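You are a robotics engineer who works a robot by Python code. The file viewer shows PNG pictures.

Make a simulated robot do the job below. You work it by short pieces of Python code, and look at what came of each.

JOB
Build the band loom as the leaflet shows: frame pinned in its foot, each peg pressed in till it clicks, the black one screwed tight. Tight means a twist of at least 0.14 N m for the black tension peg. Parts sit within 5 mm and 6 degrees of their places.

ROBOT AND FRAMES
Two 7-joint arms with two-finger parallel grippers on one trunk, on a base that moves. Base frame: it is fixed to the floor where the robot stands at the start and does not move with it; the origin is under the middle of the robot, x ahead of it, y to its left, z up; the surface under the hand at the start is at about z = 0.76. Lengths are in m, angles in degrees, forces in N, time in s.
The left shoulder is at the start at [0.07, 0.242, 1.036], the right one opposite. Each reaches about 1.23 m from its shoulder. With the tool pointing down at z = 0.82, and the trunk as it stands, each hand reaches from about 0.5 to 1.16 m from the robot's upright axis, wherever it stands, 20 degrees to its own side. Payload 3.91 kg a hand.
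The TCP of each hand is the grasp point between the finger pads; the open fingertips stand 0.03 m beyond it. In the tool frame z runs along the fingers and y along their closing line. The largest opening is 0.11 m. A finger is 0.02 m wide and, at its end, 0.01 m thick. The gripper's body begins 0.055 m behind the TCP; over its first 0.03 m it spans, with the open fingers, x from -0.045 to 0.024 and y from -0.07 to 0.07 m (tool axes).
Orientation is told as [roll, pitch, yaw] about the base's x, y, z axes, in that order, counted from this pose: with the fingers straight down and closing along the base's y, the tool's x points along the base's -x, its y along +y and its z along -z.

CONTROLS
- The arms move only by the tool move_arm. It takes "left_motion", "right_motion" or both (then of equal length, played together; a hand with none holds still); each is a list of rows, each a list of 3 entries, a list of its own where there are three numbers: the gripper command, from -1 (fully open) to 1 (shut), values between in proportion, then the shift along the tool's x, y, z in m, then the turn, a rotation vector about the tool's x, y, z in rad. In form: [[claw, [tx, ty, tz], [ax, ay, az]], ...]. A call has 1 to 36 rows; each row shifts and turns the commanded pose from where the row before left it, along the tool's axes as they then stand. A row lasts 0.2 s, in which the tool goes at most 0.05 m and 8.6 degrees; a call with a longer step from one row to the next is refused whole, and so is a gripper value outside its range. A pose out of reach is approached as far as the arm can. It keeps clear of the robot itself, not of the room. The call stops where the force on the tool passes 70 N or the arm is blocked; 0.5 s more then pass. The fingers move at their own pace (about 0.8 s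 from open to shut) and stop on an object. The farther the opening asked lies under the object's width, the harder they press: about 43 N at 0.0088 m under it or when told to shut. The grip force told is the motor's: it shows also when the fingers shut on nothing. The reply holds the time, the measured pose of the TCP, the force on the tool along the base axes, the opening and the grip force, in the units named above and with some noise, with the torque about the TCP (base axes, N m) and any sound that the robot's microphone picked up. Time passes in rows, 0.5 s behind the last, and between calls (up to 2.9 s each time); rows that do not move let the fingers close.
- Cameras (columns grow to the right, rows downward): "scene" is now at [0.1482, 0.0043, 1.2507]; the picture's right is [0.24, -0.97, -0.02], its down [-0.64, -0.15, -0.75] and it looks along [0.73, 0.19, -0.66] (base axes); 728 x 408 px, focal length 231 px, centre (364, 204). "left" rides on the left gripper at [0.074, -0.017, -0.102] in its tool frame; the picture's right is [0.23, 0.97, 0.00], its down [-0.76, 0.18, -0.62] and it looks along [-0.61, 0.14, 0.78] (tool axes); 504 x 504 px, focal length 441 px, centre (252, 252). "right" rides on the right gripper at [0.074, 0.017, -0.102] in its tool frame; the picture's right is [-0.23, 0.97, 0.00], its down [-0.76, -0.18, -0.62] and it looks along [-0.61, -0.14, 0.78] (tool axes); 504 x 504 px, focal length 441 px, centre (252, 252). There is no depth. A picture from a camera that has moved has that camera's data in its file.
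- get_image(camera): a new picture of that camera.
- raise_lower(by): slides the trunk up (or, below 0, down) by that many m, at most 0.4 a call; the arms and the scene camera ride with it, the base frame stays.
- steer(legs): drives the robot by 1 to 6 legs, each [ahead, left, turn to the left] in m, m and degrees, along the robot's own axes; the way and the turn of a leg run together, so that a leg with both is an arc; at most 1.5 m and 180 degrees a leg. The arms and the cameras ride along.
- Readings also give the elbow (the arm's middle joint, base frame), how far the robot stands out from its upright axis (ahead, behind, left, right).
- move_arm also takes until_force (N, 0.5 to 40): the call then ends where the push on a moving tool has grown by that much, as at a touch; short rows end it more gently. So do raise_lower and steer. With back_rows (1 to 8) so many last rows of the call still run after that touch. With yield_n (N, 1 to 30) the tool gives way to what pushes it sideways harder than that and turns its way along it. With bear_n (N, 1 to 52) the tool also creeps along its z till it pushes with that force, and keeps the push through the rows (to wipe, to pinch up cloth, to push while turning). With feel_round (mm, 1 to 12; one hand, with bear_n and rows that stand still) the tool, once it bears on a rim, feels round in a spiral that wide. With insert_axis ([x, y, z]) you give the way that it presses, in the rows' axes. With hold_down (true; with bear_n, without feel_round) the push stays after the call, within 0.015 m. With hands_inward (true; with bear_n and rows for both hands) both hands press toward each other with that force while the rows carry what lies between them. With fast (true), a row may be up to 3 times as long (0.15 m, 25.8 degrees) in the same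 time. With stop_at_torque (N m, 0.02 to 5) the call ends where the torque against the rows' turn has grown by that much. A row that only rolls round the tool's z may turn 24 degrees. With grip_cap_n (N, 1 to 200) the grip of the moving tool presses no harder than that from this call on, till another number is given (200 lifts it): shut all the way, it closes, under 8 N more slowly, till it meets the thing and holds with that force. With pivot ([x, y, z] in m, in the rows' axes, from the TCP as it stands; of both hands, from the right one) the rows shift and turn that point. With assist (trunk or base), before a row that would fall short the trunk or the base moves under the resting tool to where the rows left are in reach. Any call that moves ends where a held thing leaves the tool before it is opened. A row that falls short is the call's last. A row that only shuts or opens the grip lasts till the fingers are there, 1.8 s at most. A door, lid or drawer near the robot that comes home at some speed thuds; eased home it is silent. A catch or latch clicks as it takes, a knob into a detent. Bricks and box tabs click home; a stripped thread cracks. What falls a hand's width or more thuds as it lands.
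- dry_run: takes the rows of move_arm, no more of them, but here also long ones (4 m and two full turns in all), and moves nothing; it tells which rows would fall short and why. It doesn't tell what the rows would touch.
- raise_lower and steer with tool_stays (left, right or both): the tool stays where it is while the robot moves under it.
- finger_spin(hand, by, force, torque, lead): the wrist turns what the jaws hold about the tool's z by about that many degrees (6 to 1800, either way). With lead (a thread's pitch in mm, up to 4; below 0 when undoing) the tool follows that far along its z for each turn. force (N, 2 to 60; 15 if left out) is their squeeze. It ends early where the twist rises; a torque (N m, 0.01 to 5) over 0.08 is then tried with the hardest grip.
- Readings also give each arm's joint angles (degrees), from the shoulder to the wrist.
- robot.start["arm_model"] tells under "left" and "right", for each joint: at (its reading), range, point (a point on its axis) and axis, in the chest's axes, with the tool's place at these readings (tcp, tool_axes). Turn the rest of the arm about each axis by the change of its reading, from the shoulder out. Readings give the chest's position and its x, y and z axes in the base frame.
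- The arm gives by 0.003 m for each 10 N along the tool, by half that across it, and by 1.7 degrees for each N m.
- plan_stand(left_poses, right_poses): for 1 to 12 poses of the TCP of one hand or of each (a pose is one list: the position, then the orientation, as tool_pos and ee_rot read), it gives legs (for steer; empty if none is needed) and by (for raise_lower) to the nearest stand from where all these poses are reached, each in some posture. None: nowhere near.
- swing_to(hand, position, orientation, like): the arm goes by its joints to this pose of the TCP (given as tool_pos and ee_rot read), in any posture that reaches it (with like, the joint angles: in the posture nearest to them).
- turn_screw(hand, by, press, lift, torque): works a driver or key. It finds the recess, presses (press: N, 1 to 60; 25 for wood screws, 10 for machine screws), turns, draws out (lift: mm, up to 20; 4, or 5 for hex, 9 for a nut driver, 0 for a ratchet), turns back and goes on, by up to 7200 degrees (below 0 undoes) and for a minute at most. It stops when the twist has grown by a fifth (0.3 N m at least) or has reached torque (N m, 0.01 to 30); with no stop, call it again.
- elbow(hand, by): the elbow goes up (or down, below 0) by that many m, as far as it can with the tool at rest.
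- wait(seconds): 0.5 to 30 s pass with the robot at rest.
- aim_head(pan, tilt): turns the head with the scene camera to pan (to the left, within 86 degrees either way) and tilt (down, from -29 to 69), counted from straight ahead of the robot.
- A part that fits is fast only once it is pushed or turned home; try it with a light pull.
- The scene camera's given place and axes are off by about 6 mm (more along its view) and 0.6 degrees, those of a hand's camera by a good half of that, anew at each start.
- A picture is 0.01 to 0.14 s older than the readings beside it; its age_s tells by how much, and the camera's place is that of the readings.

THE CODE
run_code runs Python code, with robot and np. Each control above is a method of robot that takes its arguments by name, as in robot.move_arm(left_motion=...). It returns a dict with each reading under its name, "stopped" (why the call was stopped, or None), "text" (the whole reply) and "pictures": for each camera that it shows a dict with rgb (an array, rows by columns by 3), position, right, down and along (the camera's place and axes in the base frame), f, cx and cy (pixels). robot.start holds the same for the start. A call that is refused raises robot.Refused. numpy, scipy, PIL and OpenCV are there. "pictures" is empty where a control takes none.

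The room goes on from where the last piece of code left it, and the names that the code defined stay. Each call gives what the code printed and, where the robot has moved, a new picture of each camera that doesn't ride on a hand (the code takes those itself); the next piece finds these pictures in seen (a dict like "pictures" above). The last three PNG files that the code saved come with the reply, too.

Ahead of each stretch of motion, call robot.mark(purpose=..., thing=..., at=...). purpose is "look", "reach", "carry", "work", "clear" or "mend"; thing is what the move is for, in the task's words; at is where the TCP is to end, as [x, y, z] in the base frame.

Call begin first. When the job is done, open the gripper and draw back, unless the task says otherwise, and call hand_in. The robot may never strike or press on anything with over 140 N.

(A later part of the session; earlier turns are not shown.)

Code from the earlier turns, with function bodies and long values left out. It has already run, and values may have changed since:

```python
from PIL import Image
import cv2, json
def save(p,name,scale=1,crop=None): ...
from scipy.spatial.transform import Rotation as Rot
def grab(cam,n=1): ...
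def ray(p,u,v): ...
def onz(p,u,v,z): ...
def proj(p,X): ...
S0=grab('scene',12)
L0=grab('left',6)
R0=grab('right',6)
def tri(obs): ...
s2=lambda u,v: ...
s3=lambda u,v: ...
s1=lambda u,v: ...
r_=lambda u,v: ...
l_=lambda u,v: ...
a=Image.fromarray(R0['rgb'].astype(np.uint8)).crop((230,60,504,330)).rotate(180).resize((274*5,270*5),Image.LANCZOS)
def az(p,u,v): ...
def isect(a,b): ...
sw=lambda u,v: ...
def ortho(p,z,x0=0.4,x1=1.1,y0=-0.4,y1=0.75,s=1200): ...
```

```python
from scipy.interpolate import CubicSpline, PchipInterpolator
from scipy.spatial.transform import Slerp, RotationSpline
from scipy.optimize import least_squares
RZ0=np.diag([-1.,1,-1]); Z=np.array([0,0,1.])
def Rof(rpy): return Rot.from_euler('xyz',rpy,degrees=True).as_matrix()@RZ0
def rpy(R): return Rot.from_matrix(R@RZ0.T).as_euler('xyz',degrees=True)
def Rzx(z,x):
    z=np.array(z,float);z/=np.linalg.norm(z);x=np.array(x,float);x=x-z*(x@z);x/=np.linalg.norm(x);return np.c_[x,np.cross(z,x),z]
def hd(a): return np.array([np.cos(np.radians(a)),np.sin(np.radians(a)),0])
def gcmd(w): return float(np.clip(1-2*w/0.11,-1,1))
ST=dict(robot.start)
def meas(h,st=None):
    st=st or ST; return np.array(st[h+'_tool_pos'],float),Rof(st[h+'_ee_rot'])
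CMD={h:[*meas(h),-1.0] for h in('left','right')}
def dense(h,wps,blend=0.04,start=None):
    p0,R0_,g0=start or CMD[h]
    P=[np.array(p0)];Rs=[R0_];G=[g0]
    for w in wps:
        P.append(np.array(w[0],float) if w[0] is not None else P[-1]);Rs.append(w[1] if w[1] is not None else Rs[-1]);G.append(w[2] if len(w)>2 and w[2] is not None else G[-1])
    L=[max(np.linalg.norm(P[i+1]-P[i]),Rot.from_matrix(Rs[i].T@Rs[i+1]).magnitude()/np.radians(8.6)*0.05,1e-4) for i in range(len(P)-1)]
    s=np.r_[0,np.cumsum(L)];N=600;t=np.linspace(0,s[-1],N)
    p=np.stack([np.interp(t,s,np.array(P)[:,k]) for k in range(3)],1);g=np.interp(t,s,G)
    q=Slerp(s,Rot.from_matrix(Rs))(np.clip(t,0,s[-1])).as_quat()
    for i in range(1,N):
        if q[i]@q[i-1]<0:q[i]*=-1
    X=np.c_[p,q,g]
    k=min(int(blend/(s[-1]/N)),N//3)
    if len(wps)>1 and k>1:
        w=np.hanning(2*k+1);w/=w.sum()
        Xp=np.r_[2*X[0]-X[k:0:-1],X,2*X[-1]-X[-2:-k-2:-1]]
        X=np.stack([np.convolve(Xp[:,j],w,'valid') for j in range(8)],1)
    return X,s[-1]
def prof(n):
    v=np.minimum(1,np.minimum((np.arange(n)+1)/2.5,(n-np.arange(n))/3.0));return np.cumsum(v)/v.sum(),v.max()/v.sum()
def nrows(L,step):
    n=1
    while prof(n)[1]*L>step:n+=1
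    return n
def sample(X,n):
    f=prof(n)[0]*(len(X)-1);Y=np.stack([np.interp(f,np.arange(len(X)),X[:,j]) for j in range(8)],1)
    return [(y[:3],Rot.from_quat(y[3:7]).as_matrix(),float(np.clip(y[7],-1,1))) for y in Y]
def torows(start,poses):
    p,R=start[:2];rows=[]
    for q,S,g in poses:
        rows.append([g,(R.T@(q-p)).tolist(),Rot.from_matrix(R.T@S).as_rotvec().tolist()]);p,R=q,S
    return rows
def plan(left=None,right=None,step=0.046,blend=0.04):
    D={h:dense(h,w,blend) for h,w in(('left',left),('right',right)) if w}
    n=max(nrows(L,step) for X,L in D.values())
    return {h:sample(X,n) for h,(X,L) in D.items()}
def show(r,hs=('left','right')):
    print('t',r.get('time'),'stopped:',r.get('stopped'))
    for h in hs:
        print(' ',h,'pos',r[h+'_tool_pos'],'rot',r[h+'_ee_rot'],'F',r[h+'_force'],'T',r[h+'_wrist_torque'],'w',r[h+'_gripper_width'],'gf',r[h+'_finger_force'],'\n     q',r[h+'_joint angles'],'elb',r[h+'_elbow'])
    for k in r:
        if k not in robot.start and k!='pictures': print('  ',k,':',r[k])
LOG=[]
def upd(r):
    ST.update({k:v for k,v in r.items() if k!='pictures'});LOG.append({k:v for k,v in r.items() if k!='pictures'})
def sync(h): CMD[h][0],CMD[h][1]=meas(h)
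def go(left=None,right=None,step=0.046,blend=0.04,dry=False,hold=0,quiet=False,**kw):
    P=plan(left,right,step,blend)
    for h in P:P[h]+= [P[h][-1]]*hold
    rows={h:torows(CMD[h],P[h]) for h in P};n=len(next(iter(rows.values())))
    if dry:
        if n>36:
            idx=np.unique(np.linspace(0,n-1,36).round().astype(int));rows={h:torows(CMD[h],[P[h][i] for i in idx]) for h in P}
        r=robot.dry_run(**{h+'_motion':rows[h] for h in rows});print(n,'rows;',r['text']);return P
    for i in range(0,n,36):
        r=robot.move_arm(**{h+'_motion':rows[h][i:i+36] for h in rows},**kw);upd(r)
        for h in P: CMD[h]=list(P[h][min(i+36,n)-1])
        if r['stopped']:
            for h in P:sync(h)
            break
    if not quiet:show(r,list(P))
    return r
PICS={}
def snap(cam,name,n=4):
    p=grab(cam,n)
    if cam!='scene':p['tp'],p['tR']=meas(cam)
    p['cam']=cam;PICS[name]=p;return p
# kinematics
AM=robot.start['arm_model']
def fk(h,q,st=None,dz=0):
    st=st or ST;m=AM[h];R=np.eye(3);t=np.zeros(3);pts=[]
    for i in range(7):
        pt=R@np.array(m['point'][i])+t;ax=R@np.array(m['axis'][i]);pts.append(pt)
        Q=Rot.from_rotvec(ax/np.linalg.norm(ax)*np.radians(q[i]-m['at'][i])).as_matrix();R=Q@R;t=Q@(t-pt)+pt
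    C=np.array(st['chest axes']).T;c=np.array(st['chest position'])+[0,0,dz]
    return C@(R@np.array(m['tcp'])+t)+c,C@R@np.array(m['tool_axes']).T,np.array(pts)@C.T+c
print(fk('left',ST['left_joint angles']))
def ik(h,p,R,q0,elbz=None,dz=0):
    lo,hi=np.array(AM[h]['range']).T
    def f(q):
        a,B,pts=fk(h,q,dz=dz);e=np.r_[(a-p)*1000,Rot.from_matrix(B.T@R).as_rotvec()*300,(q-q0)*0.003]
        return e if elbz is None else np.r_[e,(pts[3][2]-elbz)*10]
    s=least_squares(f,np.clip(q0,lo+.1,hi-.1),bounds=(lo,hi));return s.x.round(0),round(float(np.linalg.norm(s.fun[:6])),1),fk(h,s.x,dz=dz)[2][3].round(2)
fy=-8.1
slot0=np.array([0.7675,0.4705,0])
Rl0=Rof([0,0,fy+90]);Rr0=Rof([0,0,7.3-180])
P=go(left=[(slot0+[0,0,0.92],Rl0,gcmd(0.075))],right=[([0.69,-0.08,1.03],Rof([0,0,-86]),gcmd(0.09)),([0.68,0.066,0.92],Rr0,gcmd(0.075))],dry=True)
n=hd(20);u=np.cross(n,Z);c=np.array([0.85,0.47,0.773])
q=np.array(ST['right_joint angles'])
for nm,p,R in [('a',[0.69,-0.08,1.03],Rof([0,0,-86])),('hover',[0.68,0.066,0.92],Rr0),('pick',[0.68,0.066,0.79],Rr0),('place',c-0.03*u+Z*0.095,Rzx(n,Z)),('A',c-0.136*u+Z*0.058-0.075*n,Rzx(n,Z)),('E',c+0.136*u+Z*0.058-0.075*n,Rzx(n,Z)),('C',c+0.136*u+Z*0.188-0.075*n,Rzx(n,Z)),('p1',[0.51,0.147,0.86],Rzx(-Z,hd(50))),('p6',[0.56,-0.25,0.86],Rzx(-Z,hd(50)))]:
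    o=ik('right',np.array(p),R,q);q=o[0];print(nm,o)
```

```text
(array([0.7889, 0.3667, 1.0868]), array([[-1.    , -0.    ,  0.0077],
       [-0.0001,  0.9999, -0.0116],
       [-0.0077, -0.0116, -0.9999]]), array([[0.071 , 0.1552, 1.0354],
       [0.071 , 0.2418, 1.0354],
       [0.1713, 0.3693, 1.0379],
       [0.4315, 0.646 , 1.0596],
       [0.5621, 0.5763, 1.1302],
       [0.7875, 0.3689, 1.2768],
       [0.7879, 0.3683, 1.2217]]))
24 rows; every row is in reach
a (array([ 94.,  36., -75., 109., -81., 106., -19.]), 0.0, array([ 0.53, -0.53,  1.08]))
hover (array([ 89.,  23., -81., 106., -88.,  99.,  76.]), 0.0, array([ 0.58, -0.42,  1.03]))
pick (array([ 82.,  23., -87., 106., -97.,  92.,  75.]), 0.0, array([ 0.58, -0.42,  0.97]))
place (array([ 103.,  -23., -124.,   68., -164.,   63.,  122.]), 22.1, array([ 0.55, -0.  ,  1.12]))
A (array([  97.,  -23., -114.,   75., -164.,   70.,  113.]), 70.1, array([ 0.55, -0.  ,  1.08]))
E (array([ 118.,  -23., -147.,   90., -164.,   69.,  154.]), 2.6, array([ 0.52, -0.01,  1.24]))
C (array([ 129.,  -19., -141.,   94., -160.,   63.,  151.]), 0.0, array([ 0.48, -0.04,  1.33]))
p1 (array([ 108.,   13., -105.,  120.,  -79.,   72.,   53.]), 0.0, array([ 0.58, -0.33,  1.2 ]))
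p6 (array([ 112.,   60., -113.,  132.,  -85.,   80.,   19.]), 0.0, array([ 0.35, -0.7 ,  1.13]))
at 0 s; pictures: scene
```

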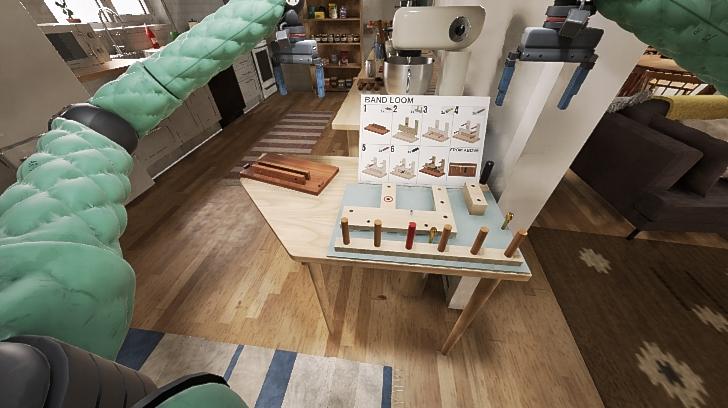

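```python
C0=np.array(robot.start['chest axes']).T
def fk(h,q,st=None,dz=0,base=None):
    st=st or ST;m=AM[h];R=np.eye(3);t=np.zeros(3);pts=[]
    for i in range(7):
        pt=R@np.array(m['point'][i])+t;ax=R@np.array(m['axis'][i]);pts.append(pt)
        Q=cv2.Rodrigues(ax/np.linalg.norm(ax)*np.radians(q[i]-m['at'][i]))[0];R=Q@R;t=Q@(t-pt)+pt
    C=np.array(st['chest axes']).T@C0;c=np.array(st['chest position'])+[0,0,dz]
    if base is not None:
        B=Rot.from_euler('z',base[2],degrees=True).as_matrix();C=B@C;c=B@c+[base[0],base[1],0]
    return C@(R@np.array(m['tcp'])+t)+c,C@R@np.array(m['tool_axes']).T,np.array(pts)@C.T+c
for h in('left','right'):print(fk(h,ST[h+'_joint angles'])[0],ST[h+'_tool_pos'])
def ik(h,p,R,q0,elbz=None,dz=0,base=None):
    lo,hi=np.array(AM[h]['range']).T;q0=np.array(q0,float)
    def f(q):
        a,B,pts=fk(h,q,dz=dz,base=base);e=np.r_[(a-p)*1000,cv2.Rodrigues(B.T@R)[0].ravel()*300,(q-q0)*0.003]
        return e if elbz is None else np.r_[e,(pts[3][2]-elbz)*20]
    s=least_squares(f,np.clip(q0,lo+.1,hi-.1),bounds=(lo,hi),diff_step=1e-3,max_nfev=60);return s.x.round(0),round(float(np.linalg.norm(s.fun[:6])),1),fk(h,s.x,dz=dz,base=base)[2][3].round(2)
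for th,base in [(20,(0,0,0)),(20,(0,0.25,0)),(20,(0,0.4,0)),(20,(0,0,25)),(20,(0,0.25,8))]:
    n=hd(th);u=np.cross(n,Z);print(th,base)
    q=np.array([90,0,-90,80,0,-60,-70.])
    for nm,p,R in [('place',c-0.03*u+Z*0.095,Rzx(n,Z)),('A',c-0.136*u+Z*0.058-0.075*n,Rzx(n,Z)),('E',c+0.136*u+Z*0.058-0.075*n,Rzx(n,Z)),('C',c+0.136*u+Z*0.188-0.075*n,Rzx(n,Z)),('pin',c+0.08*u+Z*0.03-0.04*n,Rzx(n-0.7*Z,Z)),('p1',[0.51,0.147,0.86],Rzx(-Z,hd(8))),('p6',[0.56,-0.25,0.86],Rzx(-Z,hd(8))),('pick',[0.68,0.066,0.79],Rr0)]:
        o=ik('right',np.array(p),R,q,elbz=1.05,base=base);q=o[0];print('  ',nm,o)
r=robot.dry_run(right_motion=[[-1,[0,0,0.02],[0,0,0]]]);print(r)
```

```text
[0.7894 0.3661 1.0845] [0.798, 0.3538, 1.0861]
[ 0.7058 -0.2014  1.1161] [0.715, -0.2148, 1.1166]
20 (0, 0, 0)
   place (array([  94.,  -20., -116.,   66.,    4.,  -65.,  -65.]), 0.0, array([ 0.57, -0.02,  1.05]))
   A (array([ 69., -23., -92.,  66., -22., -70., -89.]), 3.1, array([0.52, 0.  , 0.85]))
   E (array([  94.,   -1., -117.,   90.,   -5.,  -72.,  -62.]), 0.0, array([ 0.61, -0.2 ,  1.05]))
   C (array([  93.,    3., -101.,   94.,   -2.,  -71.,  -79.]), 0.0, array([ 0.61, -0.24,  1.05]))
   pin (array([  94.,   -7., -108.,   78.,   38.,  -59.,  -91.]), 0.0, array([ 0.6 , -0.14,  1.05]))
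   p1 (array([ 93.,  15., -90., 120.,  92., -90., -83.]), 0.0, array([ 0.6 , -0.34,  1.05]))
   p6 (array([  96.,   62.,  -94.,  132.,   92.,  -90., -118.]), 0.0, array([ 0.35, -0.71,  1.05]))
   pick (array([  94.,   23., -100.,  106.,   90.,  -82., -104.]), 0.0, array([ 0.58, -0.42,  1.05]))
20 (0, 0.25, 0)
   place (array([  94.,    8., -112.,   97.,   -7.,  -70.,  -67.]), 0.0, array([ 0.61, -0.03,  1.05]))
   A (array([  94.,   -2., -116.,  100.,   -5.,  -83.,  -64.]), 0.0, array([0.61, 0.06, 1.05]))
   E (array([  95.,   25., -119.,  110.,  -17.,  -68.,  -62.]), 0.0, array([ 0.57, -0.19,  1.05]))
   C (array([  94.,   30., -102.,  114.,   -7.,  -64.,  -79.]), 0.0, array([ 0.56, -0.23,  1.05]))
   pin (array([  94.,   20., -108.,  102.,   31.,  -58.,  -92.]), 0.0, array([ 0.59, -0.14,  1.05]))
   p1 (array([ 94.,  45., -91., 136.,  92., -90., -98.]), 0.0, array([ 0.48, -0.35,  1.05]))
   p6 (array([ 123.,   85., -121.,  124.,   92.,  -90., -150.]), 0.0, array([ 0.14, -0.53,  1.05]))
   pick (array([  95.,   49., -102.,  116.,   89.,  -82., -120.]), 0.0, array([ 0.45, -0.38,  1.05]))
20 (0, 0.4, 0)
   place (array([  95.,   23., -113.,  108.,  -13.,  -66.,  -67.]), 0.0, array([ 0.58, -0.03,  1.05]))
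   A (array([  95.,   14., -118.,  114.,  -12.,  -82.,  -64.]), 0.0, array([0.6 , 0.06, 1.05]))
   E (array([  96.,   41., -121.,  116.,  -25.,  -59.,  -60.]), 0.0, array([ 0.5 , -0.17,  1.05]))
   C (array([  95.,   46., -104.,  120.,  -10.,  -54.,  -77.]), 0.0, array([ 0.47, -0.21,  1.05]))
   pin (array([  95.,   35., -109.,  110.,   30.,  -52.,  -97.]), 0.0, array([ 0.53, -0.13,  1.05]))
   p1 (array([  97.,   65.,  -94.,  139.,   93.,  -90., -115.]), 0.0, array([ 0.33, -0.32,  1.05]))
   p6 (array([  54.,   94.,  -52.,  113.,   92.,  -90., -168.]), 0.0, array([ 0.08, -0.38,  1.05]))
   pick (array([  97.,   62., -104.,  116.,   89.,  -82., -134.]), 0.0, array([ 0.35, -0.31,  1.05]))
20 (0, 0, 25)
   place (array([  94.,   12., -114.,   86.,    1.,  -78.,  -68.]), 0.0, array([ 0.69, -0.03,  1.05]))
   A (array([  94.,    0., -118.,   84.,    5.,  -87.,  -63.]), 0.0, array([0.64, 0.07, 1.05]))
   E (array([  95.,   29., -119.,  106.,   -7.,  -83.,  -64.]), 0.0, array([ 0.71, -0.19,  1.05]))
   C (array([  94.,   34., -103.,  110.,   -3.,  -81.,  -80.]), 0.0, array([ 0.71, -0.24,  1.05]))
   pin (array([  94.,   25., -108.,   97.,   33.,  -70.,  -84.]), 0.0, array([ 0.71, -0.15,  1.05]))
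   p1 (array([ 94.,  43., -91., 133.,  92., -90., -72.]), 0.0, array([ 0.69, -0.32,  1.05]))
   p6 (array([  76.,  100.,  -73.,  144.,   93.,  -90., -119.]), 0.0, array([ 0.35, -0.7 ,  1.05]))
   pick (array([  96.,   55., -103.,  121.,   88.,  -82.,  -96.]), 0.0, array([ 0.65, -0.43,  1.05]))
20 (0, 0.25, 8)
   place (array([  94.,   17., -113.,  102.,   -8.,  -74.,  -68.]), 0.0, array([ 0.64, -0.03,  1.05]))
   A (array([  94.,    7., -117.,  105.,   -5.,  -87.,  -64.]), 0.0, array([0.64, 0.07, 1.05]))
   E (array([  96.,   35., -120.,  115.,  -18.,  -71.,  -63.]), 0.0, array([ 0.6 , -0.2 ,  1.05]))
   C (array([  95.,   40., -103.,  119.,   -7.,  -67.,  -79.]), 0.0, array([ 0.58, -0.24,  1.05]))
   pin (array([  94.,   30., -108.,  107.,   30.,  -61.,  -90.]), 0.0, array([ 0.62, -0.15,  1.05]))
   p1 (array([ 95.,  55., -92., 140.,  93., -90., -95.]), 0.0, array([ 0.5 , -0.35,  1.05]))
   p6 (array([  73.,   99.,  -71.,  127.,   92.,  -90., -151.]), 0.0, array([ 0.14, -0.52,  1.05]))
   pick (array([  97.,   60., -103.,  121.,   88.,  -82., -118.]), 0.0, array([ 0.47, -0.38,  1.05]))
{'stopped': None, 'text': 'every row is in reach', 'every row is in reach': '', 'pictures': {}}
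at 0 s; pictures: scene
```

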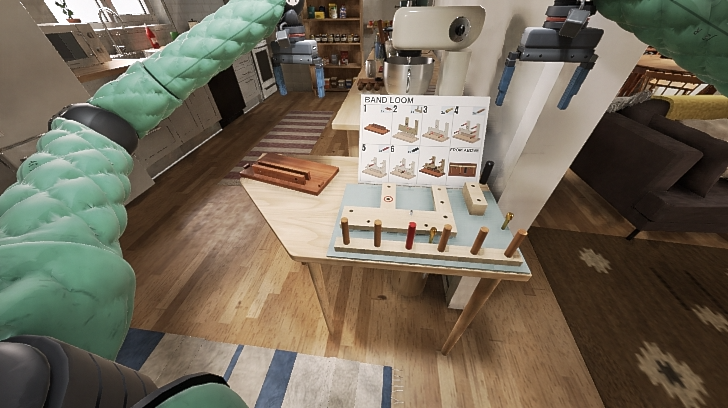

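```python
c00=np.array(robot.start['chest position'])
def fk(h,q,st=None,dz=0,base=None):
    st=st or ST;m=AM[h];R=np.eye(3);t=np.zeros(3);pts=[]
    for i in range(7):
        pt=R@np.array(m['point'][i])+t;ax=R@np.array(m['axis'][i]);pts.append(pt)
        Q=cv2.Rodrigues(ax/np.linalg.norm(ax)*np.radians(q[i]-m['at'][i]))[0];R=Q@R;t=Q@(t-pt)+pt
    C1=np.array(st['chest axes']).T;C=C1@C0;c=np.array(st['chest position'])+[0,0,dz]+C1@[0.009,-0.013,0]
    if base is not None:
        B=Rot.from_euler('z',base[2],degrees=True).as_matrix();C=B@C;c=B@c+[base[0],base[1],0]
    return C@(R@np.array(m['tcp'])+t)+c,C@R@np.array(m['tool_axes']).T,np.array(pts)@C.T+c
for nm,p,cam in(('S0',S0,'scene'),('L0',L0,'left'),('R0',R0,'right')):
    p['cam']=cam;PICS[nm]=p
    if cam!='scene':p['tp'],p['tR']=meas(cam)
robot.mark(purpose='reach',thing='foot',at=[0.7675,0.4705,0.815])
r=robot.steer(legs=[[0,0.2,0]]);upd(r);print(r['text'])
sync('left');sync('right')
S1=snap('scene','S1',8);L1=snap('left','L1');R1=snap('right','R1')
save(L1,'l.png',2);save(R1,'r.png',2);save(S1,'s.png',4,(280,90,660,330))
```

```text
time: 2.3
left_tool_pos: [0.7989, 0.5562, 1.0847]
left_ee_rot: [0.2, 0.1, 0.1]
left_force: [0.1, -0.8, 0.1]
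left_wrist_torque: [0.0, -0.02, 0.01]
left_gripper_width: 0.1102
left_finger_force: 0.1
left_joint angles: [91.8, 50.7, -65.7, 93.8, 92.7, -115.3, 43.9]
left_elbow: [0.4353, 0.8414, 1.0621]
right_tool_pos: [0.7141, -0.0116, 1.1179]
right_ee_rot: [0.0, 0.1, 0.0]
right_force: [-0.2, -0.6, -0.1]
right_wrist_torque: [0.02, -0.01, 0.0]
right_gripper_width: 0.1101
right_finger_force: 0.1
right_joint angles: [95.6, 44.9, -66.3, 105.3, -78.4, 115.2, -116.3]
right_elbow: [0.4739, -0.3976, 1.0895]
trunk travel left (down, up): [-0.481, 0.459]
robot x, y, heading: [0.0034, 0.2017, -0.0]
stands out: [0.866, 0.27, 0.735, 0.694]
chest position: [0.0098, 0.2016, 1.0385]
chest axes: [[1.0, 0.001, -0.0093], [-0.001, 1.0, -0.0003], [0.0093, 0.0003, 1.0]]
head pan, tilt: [13.7, 40.9]
at 2 s; pictures: scene, l.png, r.png, s.png
```

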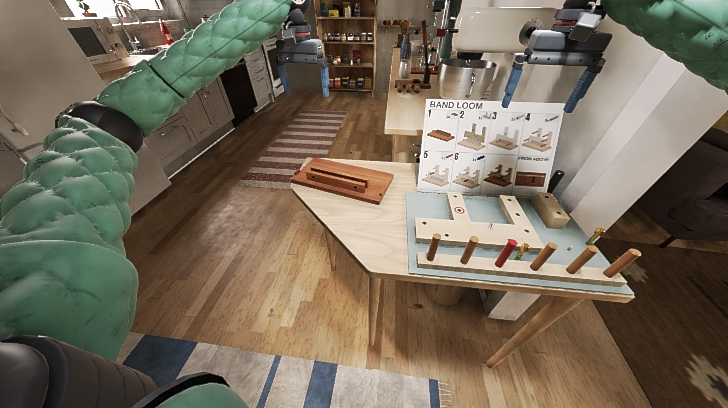

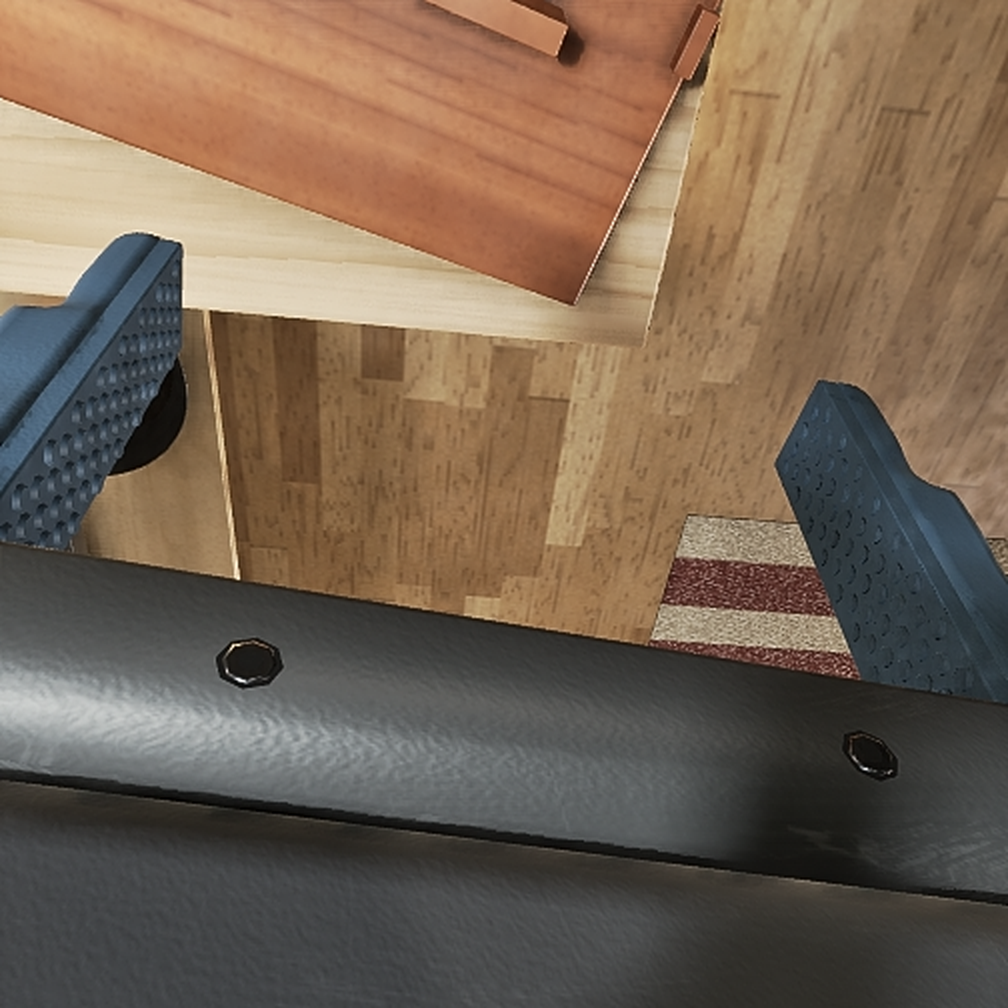

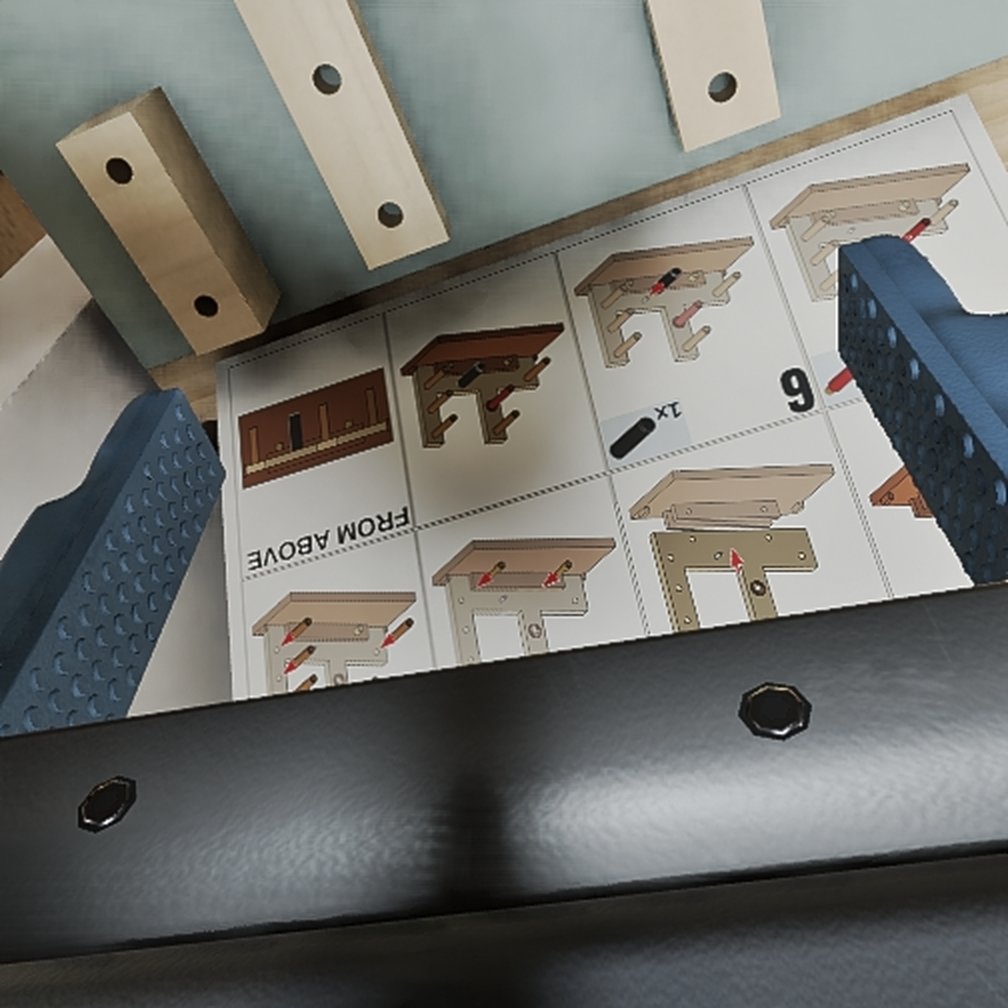

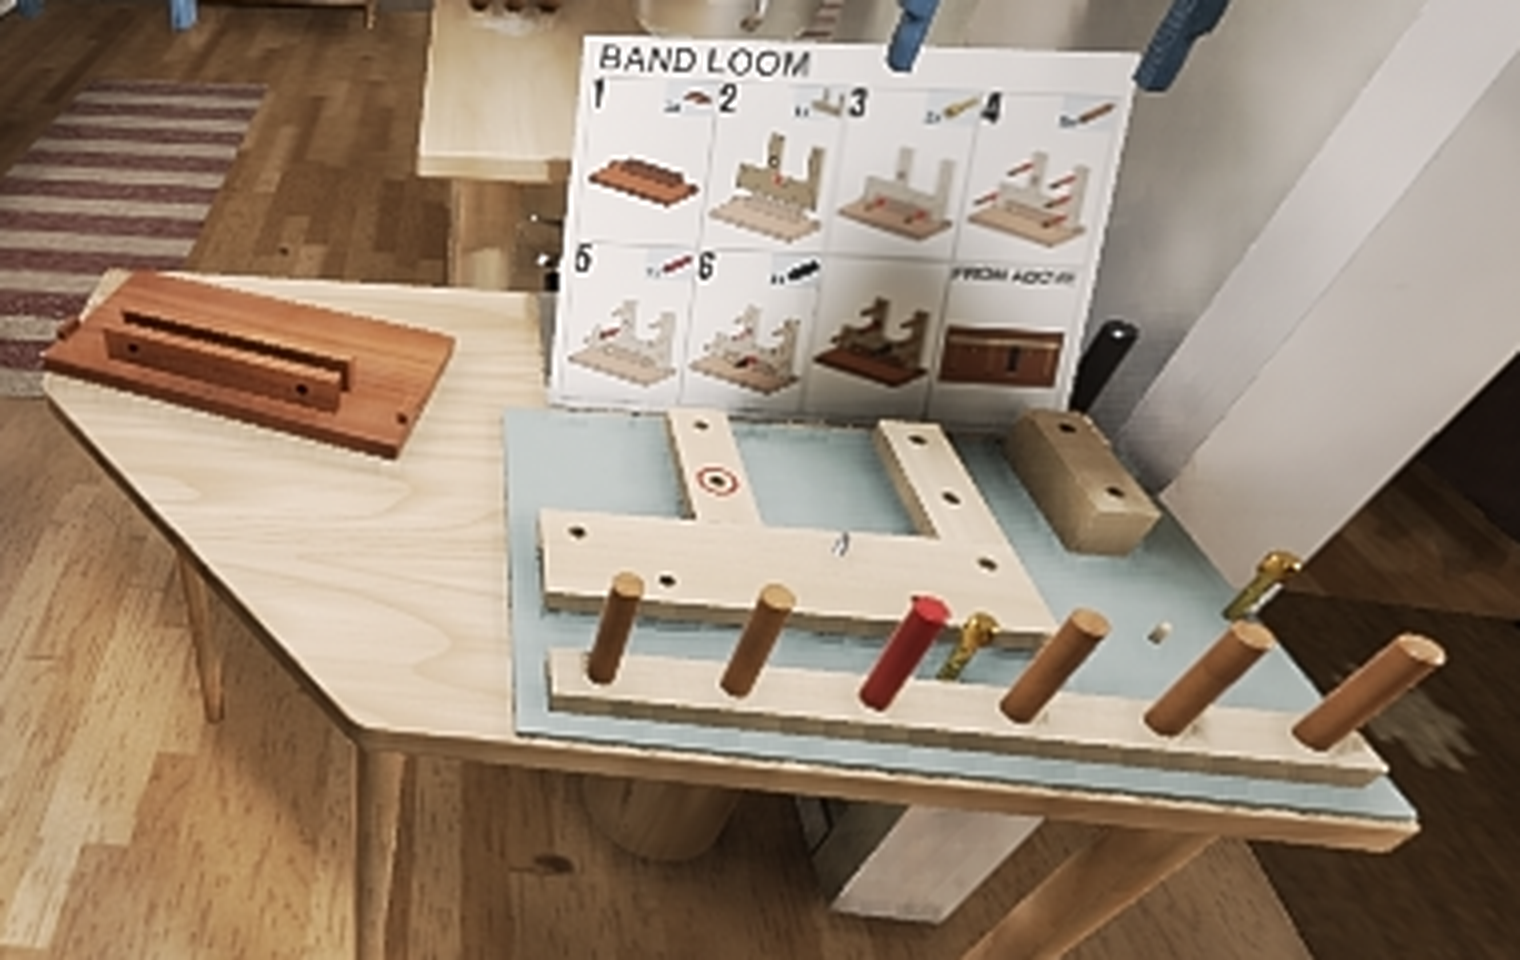

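```python
a=Image.fromarray(R1['rgb'].astype(np.uint8)).crop((200,40,504,340)).rotate(180).resize((304*5,300*5),Image.LANCZOS);a.save('r.png')
t1=lambda u,v:(S1,280+u/4,90+v/4)
r1=lambda u,v:(R1,u/2,v/2)
l1=lambda u,v:(L1,u/2,v/2)
for n_,o in dict(blkH1=[r1(119,170),r_(555,59)],blkH2=[r1(205,306),r_(605,215)],holeC=[r1(390,213),r_(814,114)],matBR=[r1(149,372),r_(479,297)],leafBR=[r1(216,361),r_(556,289)],leafMid=[r1(244,580),r_(626,511)],leafX=[r1(416,528),r_(833,455)],frTR=[r1(370,270),r_(775,176)],frTL=[r1(449,240),r_(871,144)],footD=[l1(575,305),l_(935,381)],tabBL=[l1(643,345),l_(975,413)],
   pin1=[t1(980,626),s2(797,555)],pin2=[t1(1282,562),s2(1336,450)],p1=[t1(628,585),s2(172,487)],p6=[t1(1422,651),s2(1422,575)],black=[t1(1120,330),s2(1192,90),r_(535,452)],leafTR=[t1(1137,55),s1(1385,92)],leafTL=[t1(585,37),s1(92,63)],leafBL=[t1(549,402),s1(60,950)],A=[t1(577,532),s2(219,426)],E=[t1(987,564),s2(878,468)],footB=[t1(399,446),s3(853,522)],ph=[t1(301,389),s3(640,390)]).items():
    print(n_,*tri(o))
print('wall floor',onz(*t1(832,908),0),onz(*t1(940,921),0))
print('e right',isect(az(*sw(700,510)),az(*t1(1400,462))))
print('e mid',isect(az(*sw(480,455)),az(*t1(1300,305))))
print('e left',isect(az(*sw(440,420)),az(*t1(1250,262))))
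```

```text
blkH1 [ 0.7292 -0.1951  0.8111] [array([ 0., -0.]), array([ 0., -0.])]
blkH2 [ 0.7994 -0.1851  0.8128] [array([0., 0.]), array([ 0. , -0.1])]
holeC [ 0.7815 -0.0847  0.795 ] [array([0.1, 0.4]), array([ 0. , -0.5])]
matBR [ 0.8503 -0.2597  0.7611] [array([-0.1, -0.6]), array([0.1, 0.6])]
leafBR [ 0.8524 -0.2167  0.7644] [array([0.2, 0.5]), array([-0.1, -0.6])]
leafMid [ 0.9217 -0.2004  0.8812] [array([ 0., -0.]), array([ 0., -0.])]
leafX [ 0.9073 -0.1018  0.8835] [array([0.2, 0.9]), array([-0.1, -1. ])]
frTR [ 0.8062 -0.1033  0.7957] [array([-0.1, -0.3]), array([0.1, 0.3])]
frTL [ 0.8001 -0.06    0.7975] [array([0.1, 0.3]), array([ 0. , -0.4])]
footD [0.9133 0.6225 0.7679] [array([-0.2,  0.8]), array([ 0.2, -0.7])]
tabBL [0.9361 0.6696 0.7492] [array([-0.2,  0.6]), array([ 0.2, -0.5])]
pin1 [ 0.5774 -0.067   0.8112] [array([ 0. , -0.3]), array([-0.1,  0.3])]
pin2 [ 0.679  -0.2676  0.8116] [array([ 0.1, -0.4]), array([-0.1,  0.4])]
p1 [0.5131 0.1474 0.8616] [array([ 0. , -0.2]), array([-0.1,  0.2])]
p6 [ 0.5644 -0.2506  0.8612] [array([ 0. , -0.1]), array([-0. ,  0.1])]
black [ 0.91   -0.2429  0.8334] [array([0.1, 0. ]), array([-0.2, -0.1]), array([-0.4,  0. ])]
leafTR [ 1.0223 -0.2045  1.0097] [array([-0.1,  0.1]), array([ 0. , -0.1])]
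leafTL [0.9552 0.2153 1.0142] [array([ 0. , -0.2]), array([-0. ,  0.2])]
leafBL [0.8065 0.1955 0.7554] [array([-0.1,  0.4]), array([ 0. , -0.4])]
A [0.6262 0.1675 0.7839] [array([-0.,  0.]), array([-0., -0.])]
E [ 0.6604 -0.1025  0.785 ] [array([-0., -0.]), array([-0.,  0.])]
footB [0.7007 0.3082 0.7727] [array([ 0., -0.]), array([-0.,  0.])]
ph [0.7309 0.3968 0.7918] [array([ 0. , -0.1]), array([-0. ,  0.1])]
wall floor [ 0.8082 -0.285   0.    ] [ 0.8241 -0.4191  0.    ]
e right [ 0.8384 -0.4258]
e mid [ 0.8323 -0.2873]
e left [ 0.8788 -0.2738]
at 2 s; pictures: r.png
```

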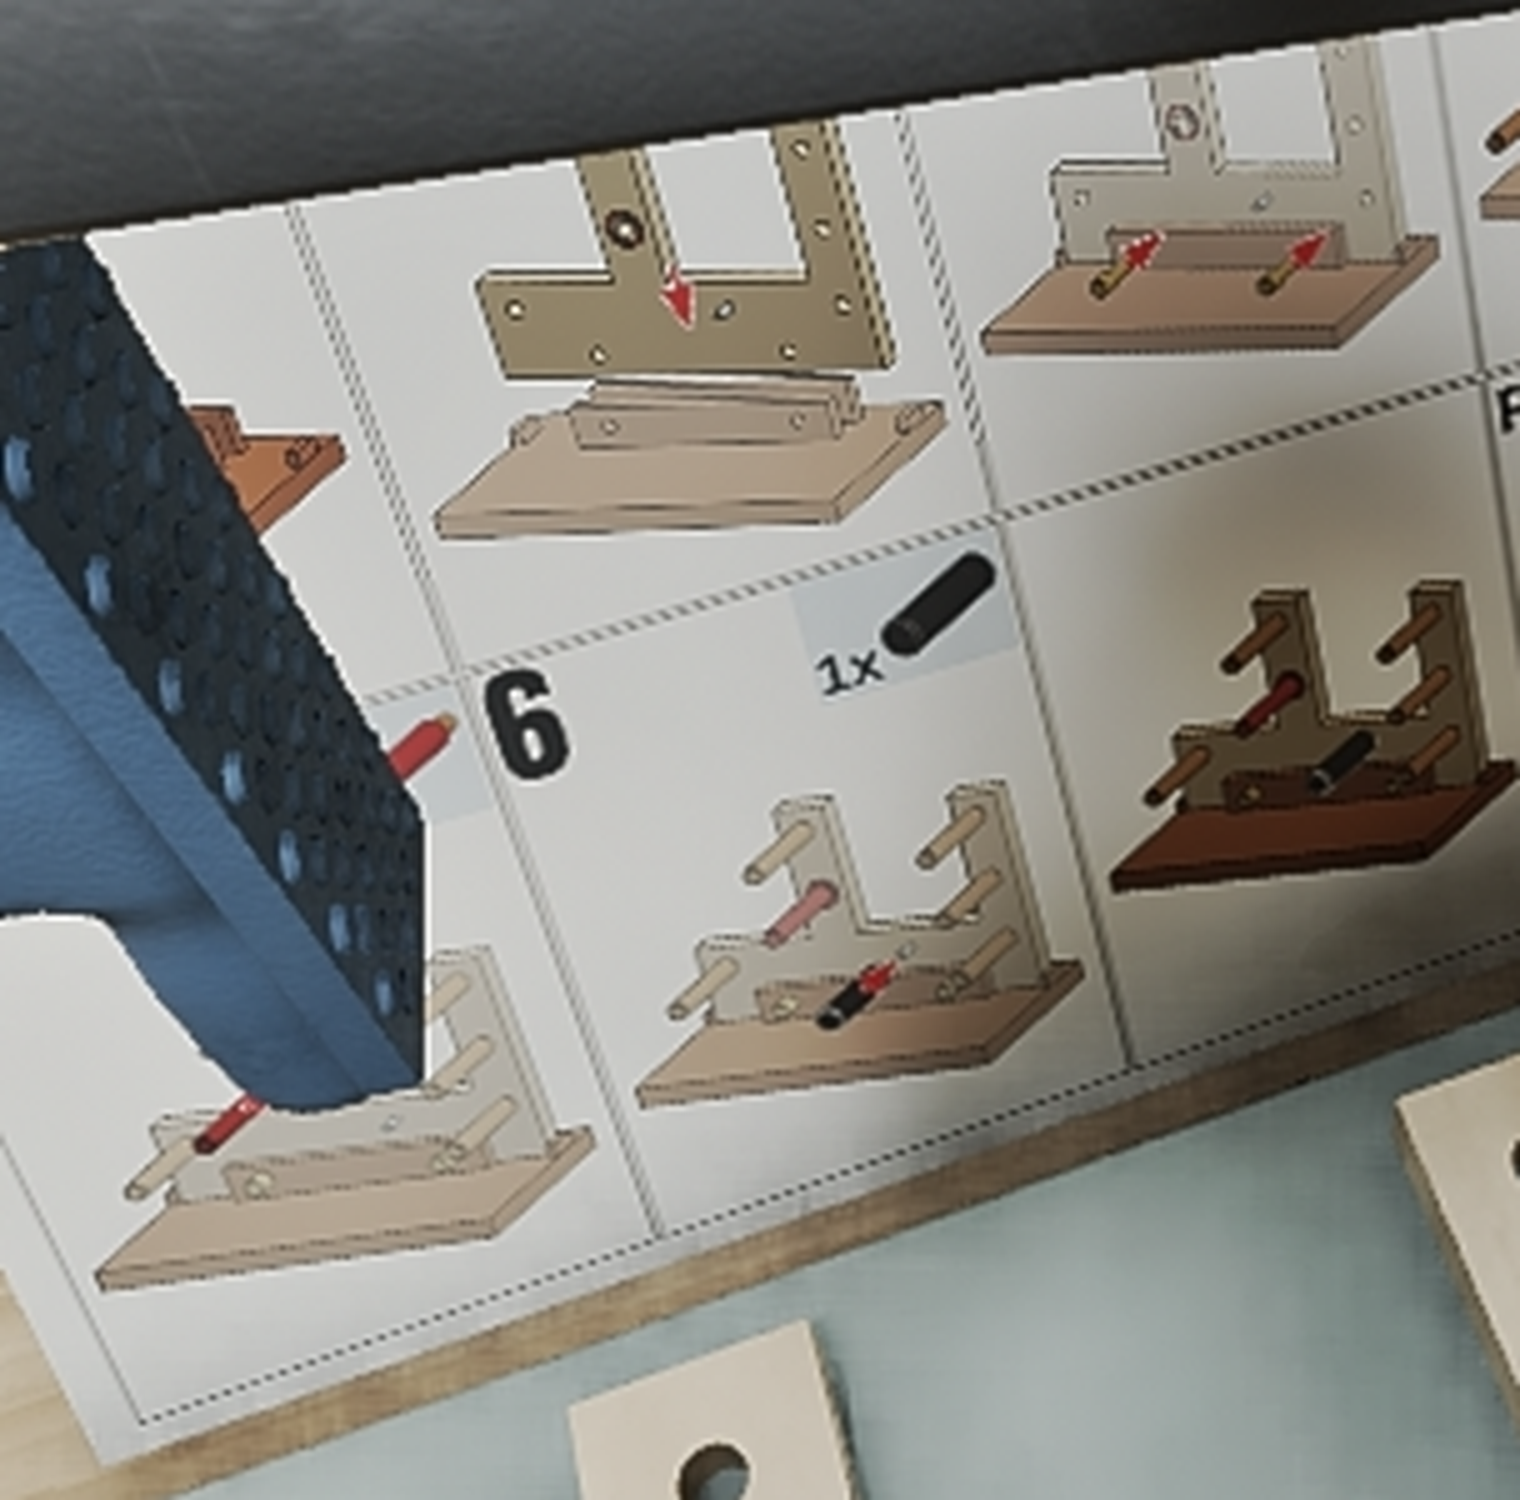

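```python
robot.mark(purpose='reach',thing='foot',at=[0.7675,0.4705,0.808])
r=go(left=[([0.765,0.4705,0.88],Rl0,gcmd(0.08))])
L2=snap('left','L2');save(L2,'l.png',2)
```

```text
t 5.9 stopped: None
  left pos [0.7637, 0.4703, 0.8814] rot [0.0, 0.3, 81.7] F [0.1, -0.8, -0.1] T [-0.03, -0.02, -0.01] w 0.0799 gf 0.0 
     q [88.4, 52.2, -83.1, 106.0, 90.4, -95.1, 135.3] elb [0.4298, 0.8467, 1.0259]
   left joints allow a turn about the tool's z of : [300.0, -30.0]
at 6 s; pictures: scene, l.png
```

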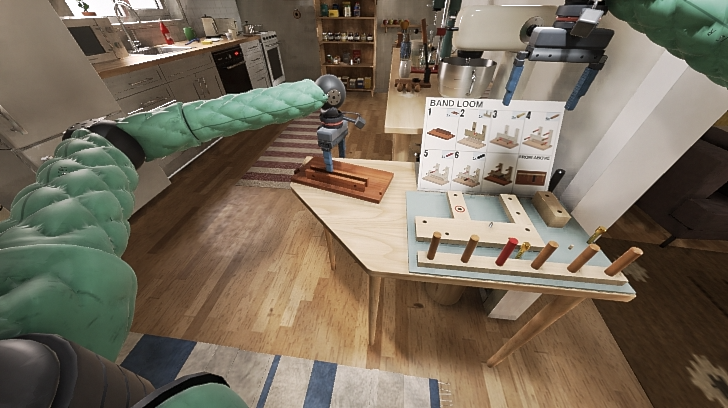

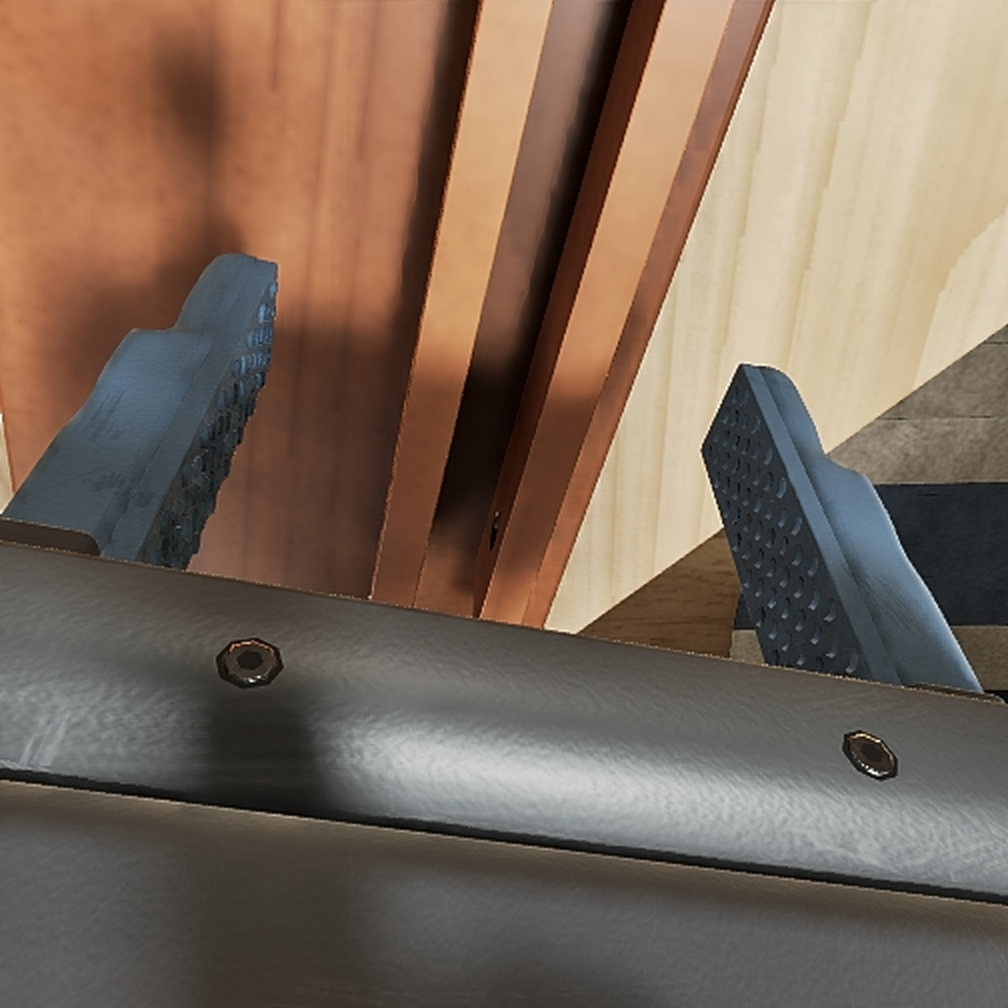

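```python
l2=lambda u,v:(L2,u/2,v/2)
ft=lambda X:np.array([(X-slot0)@hd(fy),(X-slot0)@hd(fy+90),X[2]])
for z in(0.800,0.806):
    print(z)
    for nm,pts in dict(fo=[(482,0),(372,597)],fi=[(553,0),(413,606)],bi=[(665,0),(479,616)],bo=[(735,0),(522,623)]).items():
        print(nm,[ft(onz(*l2(*p),z)) for p in pts])
    print('L0 fo',[ft(onz(*l_(*p),z)) for p in[(640,0),(1007,167)]],'fi',[ft(onz(*l_(*p),z)) for p in[(703,0),(1007,141)]])
    print('L1',[ft(onz(*l1(*p),z)) for p in[(428,0),(558,56),(569,28)]])
for z in(0.768,0.773):
    print(z,'back',[ft(onz(*l2(*p),z)) for p in[(774,0),(545,628)]],'front',[ft(onz(*l2(*p),z)) for p in[(0,412),(14,490)]],[ft(onz(*l_(*p),z)) for p in[(327,149),(935,381)]],[ft(onz(*l1(*p),z)) for p in[(0,97),(575,305)]])
# finger tips in tool frame
def intool(p,u,v,axis,val):
    o,d=ray(p,u,v);o=p['tR'].T@(o-p['tp']);d=p['tR'].T@d;return o+d*(val-o[axis])/d[axis]
for uv in[(277,264),(740,364),(701,450)]:print(intool(*l2(*uv),2,0.03))
for uv in[(182,242),(819,381),(776,463),(181,345)]:print(intool(*l1(*uv),2,0.03))
for uv in[(180,389),(225,471),(839,246),(840,350)]:print(intool(*r1(*uv),2,0.03))
for p in(L0,L1,L2,R0,R1):print(p['tR'].T@(p['position']-p['tp']),p['tR'].T@p['along'],p['tR'].T@p['right'])
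```

```text
0.8
fo [array([ 0.0111, -0.047 ,  0.8   ]), array([0.0104, 0.1081, 0.8   ])]
fi [array([-0.0015, -0.0499,  0.8   ]), array([-0.0017,  0.1091,  0.8   ])]
bi [array([-0.0214, -0.0545,  0.8   ]), array([-0.0213,  0.1088,  0.8   ])]
bo [array([-0.0339, -0.0573,  0.8   ]), array([-0.0343,  0.1088,  0.8   ])]
L0 fo [array([ 0.0143, -0.0683,  0.8   ]), array([0.0139, 0.1078, 0.8   ])] fi [array([ 0.0056, -0.0456,  0.8   ]), array([0.0053, 0.1003, 0.8   ])]
L1 [array([0.013 , 0.0576, 0.8   ]), array([0.0129, 0.1121, 0.8   ]), array([0.0022, 0.1121, 0.8   ])]
0.806
fo [array([ 0.0112, -0.0479,  0.806 ]), array([0.0105, 0.1021, 0.806 ])]
fi [array([-0.001 , -0.0507,  0.806 ]), array([-0.0012,  0.1031,  0.806 ])]
bi [array([-0.0203, -0.0551,  0.806 ]), array([-0.0201,  0.1028,  0.806 ])]
bo [array([-0.0323, -0.0579,  0.806 ]), array([-0.0327,  0.1028,  0.806 ])]
L0 fo [array([ 0.0138, -0.0694,  0.806 ]), array([0.0134, 0.104 , 0.806 ])] fi [array([ 0.0051, -0.0471,  0.806 ]), array([0.0048, 0.0966, 0.806 ])]
L1 [array([0.012 , 0.0577, 0.806 ]), array([0.0119, 0.1113, 0.806 ]), array([0.0013, 0.1114, 0.806 ])]
0.768 back [array([-0.0503, -0.0562,  0.768 ]), array([-0.051 ,  0.1414,  0.768 ])] front [array([0.124 , 0.0905, 0.768 ]), array([0.1232, 0.1192, 0.768 ])] [array([ 0.1235, -0.1696,  0.768 ]), array([0.1237, 0.1713, 0.768 ])] [array([ 0.1231, -0.1077,  0.768 ]), array([0.122 , 0.1708, 0.768 ])]
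0.773 back [array([-0.0488, -0.0566,  0.773 ]), array([-0.0495,  0.1364,  0.773 ])] front [array([0.1214, 0.0866, 0.773 ]), array([0.1206, 0.1147, 0.773 ])] [array([ 0.1218, -0.1692,  0.773 ]), array([0.1219, 0.1676, 0.773 ])] [array([ 0.121 , -0.1057,  0.773 ]), array([0.12  , 0.1695, 0.773 ])]
[ 0.0109 -0.0393  0.03  ]
[0.0108 0.0383 0.03  ]
[-0.0074  0.0384  0.03  ]
[ 0.0113 -0.0527  0.03  ]
[0.0108 0.0543 0.03  ]
[-0.0071  0.0542  0.03  ]
[-0.007  -0.0528  0.03  ]
[ 0.008  -0.0556  0.03  ]
[-0.01   -0.0554  0.03  ]
[0.0085 0.0544 0.03  ]
[-0.01    0.0546  0.03  ]
[ 0.0727 -0.0182 -0.1012] [-0.6075  0.1404  0.7818] [0.2266 0.974  0.0012]
[ 0.0744 -0.0161 -0.1021] [-0.606   0.1403  0.7829] [0.2266 0.974  0.0008]
[ 0.0742 -0.0174 -0.1016] [-0.6064  0.1411  0.7824] [0.2277 0.9738 0.0007]
[ 0.0737  0.0182 -0.1025] [-0.6071 -0.1421  0.7817] [-0.2279  0.9737  0.    ]
[ 0.0722  0.0164 -0.1007] [-0.6069 -0.1412  0.7822] [-0.2264  0.974   0.0002]
at 6 s; pictures: none, as the robot has not moved
```

```python
print(np.array([robot.get_image(camera='left')['pictures']['left']['position'] for i in range(4)]))
g0=slot0-0.0108*hd(fy)+Z*0.806
r=go(left=[(g0+Z*0.035,Rl0,gcmd(0.07)),(g0,Rl0,gcmd(0.07))],step=0.03,blend=0.02)
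def grip(h,g,**kw):
    r=robot.move_arm(**{h+'_motion':[[g,[0,0,0],[0,0,0]]]},**kw);upd(r);CMD[h][2]=g;show(r,[h]);return r
r=grip('left',1.0)
L3=snap('left','L3');save(L3,'l.png',2)
```

```text
[[0.7703 0.3949 0.9834]
 [0.7703 0.3949 0.9834]
 [0.7703 0.3949 0.9834]
 [0.7703 0.3949 0.9834]]
t 7.2 stopped: None
  left pos [0.7545, 0.4715, 0.8121] rot [0.0, 0.2, 81.7] F [-0.1, -0.3, 13.4] T [0.13, 0.0, -0.01] w 0.0708 gf 0.0 
     q [84.1, 52.9, -85.3, 107.1, 86.3, -90.6, 135.6] elb [0.4269, 0.8547, 0.9996]
   left joints allow a turn about the tool's z of : [300.0, -30.0]
t 8.0 stopped: stopped in row 1 (left hand): the force on the tool passed its limit at 99 N (the readings are from after the stop); the commanded pose is now the measured one
  left pos [0.7543, 0.4714, 0.812] rot [0.1, 0.1, 81.6] F [0.0, -1.3, 0.5] T [-0.03, 0.04, 0.03] w 0.0605 gf 0.0 
     q [84.1, 52.9, -85.3, 107.3, 86.3, -90.7, 135.8] elb [0.4226, 0.8541, 0.9988]
   left_mean force : [-1.3, 0.57, 14.15]
   right_mean force : [-0.25, -0.32, -0.18]
   left joints allow a turn about the tool's z of : [300.0, -30.0]
   stops so far : 1, the hardest at 99 N
   stopped in row 1 (left hand) : the force on the tool passed its limit at 99 N (the readings are from after the stop); the commanded pose is now the measured one
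at 8 s; hardest force stop 99 N; pictures: scene, l.png
```

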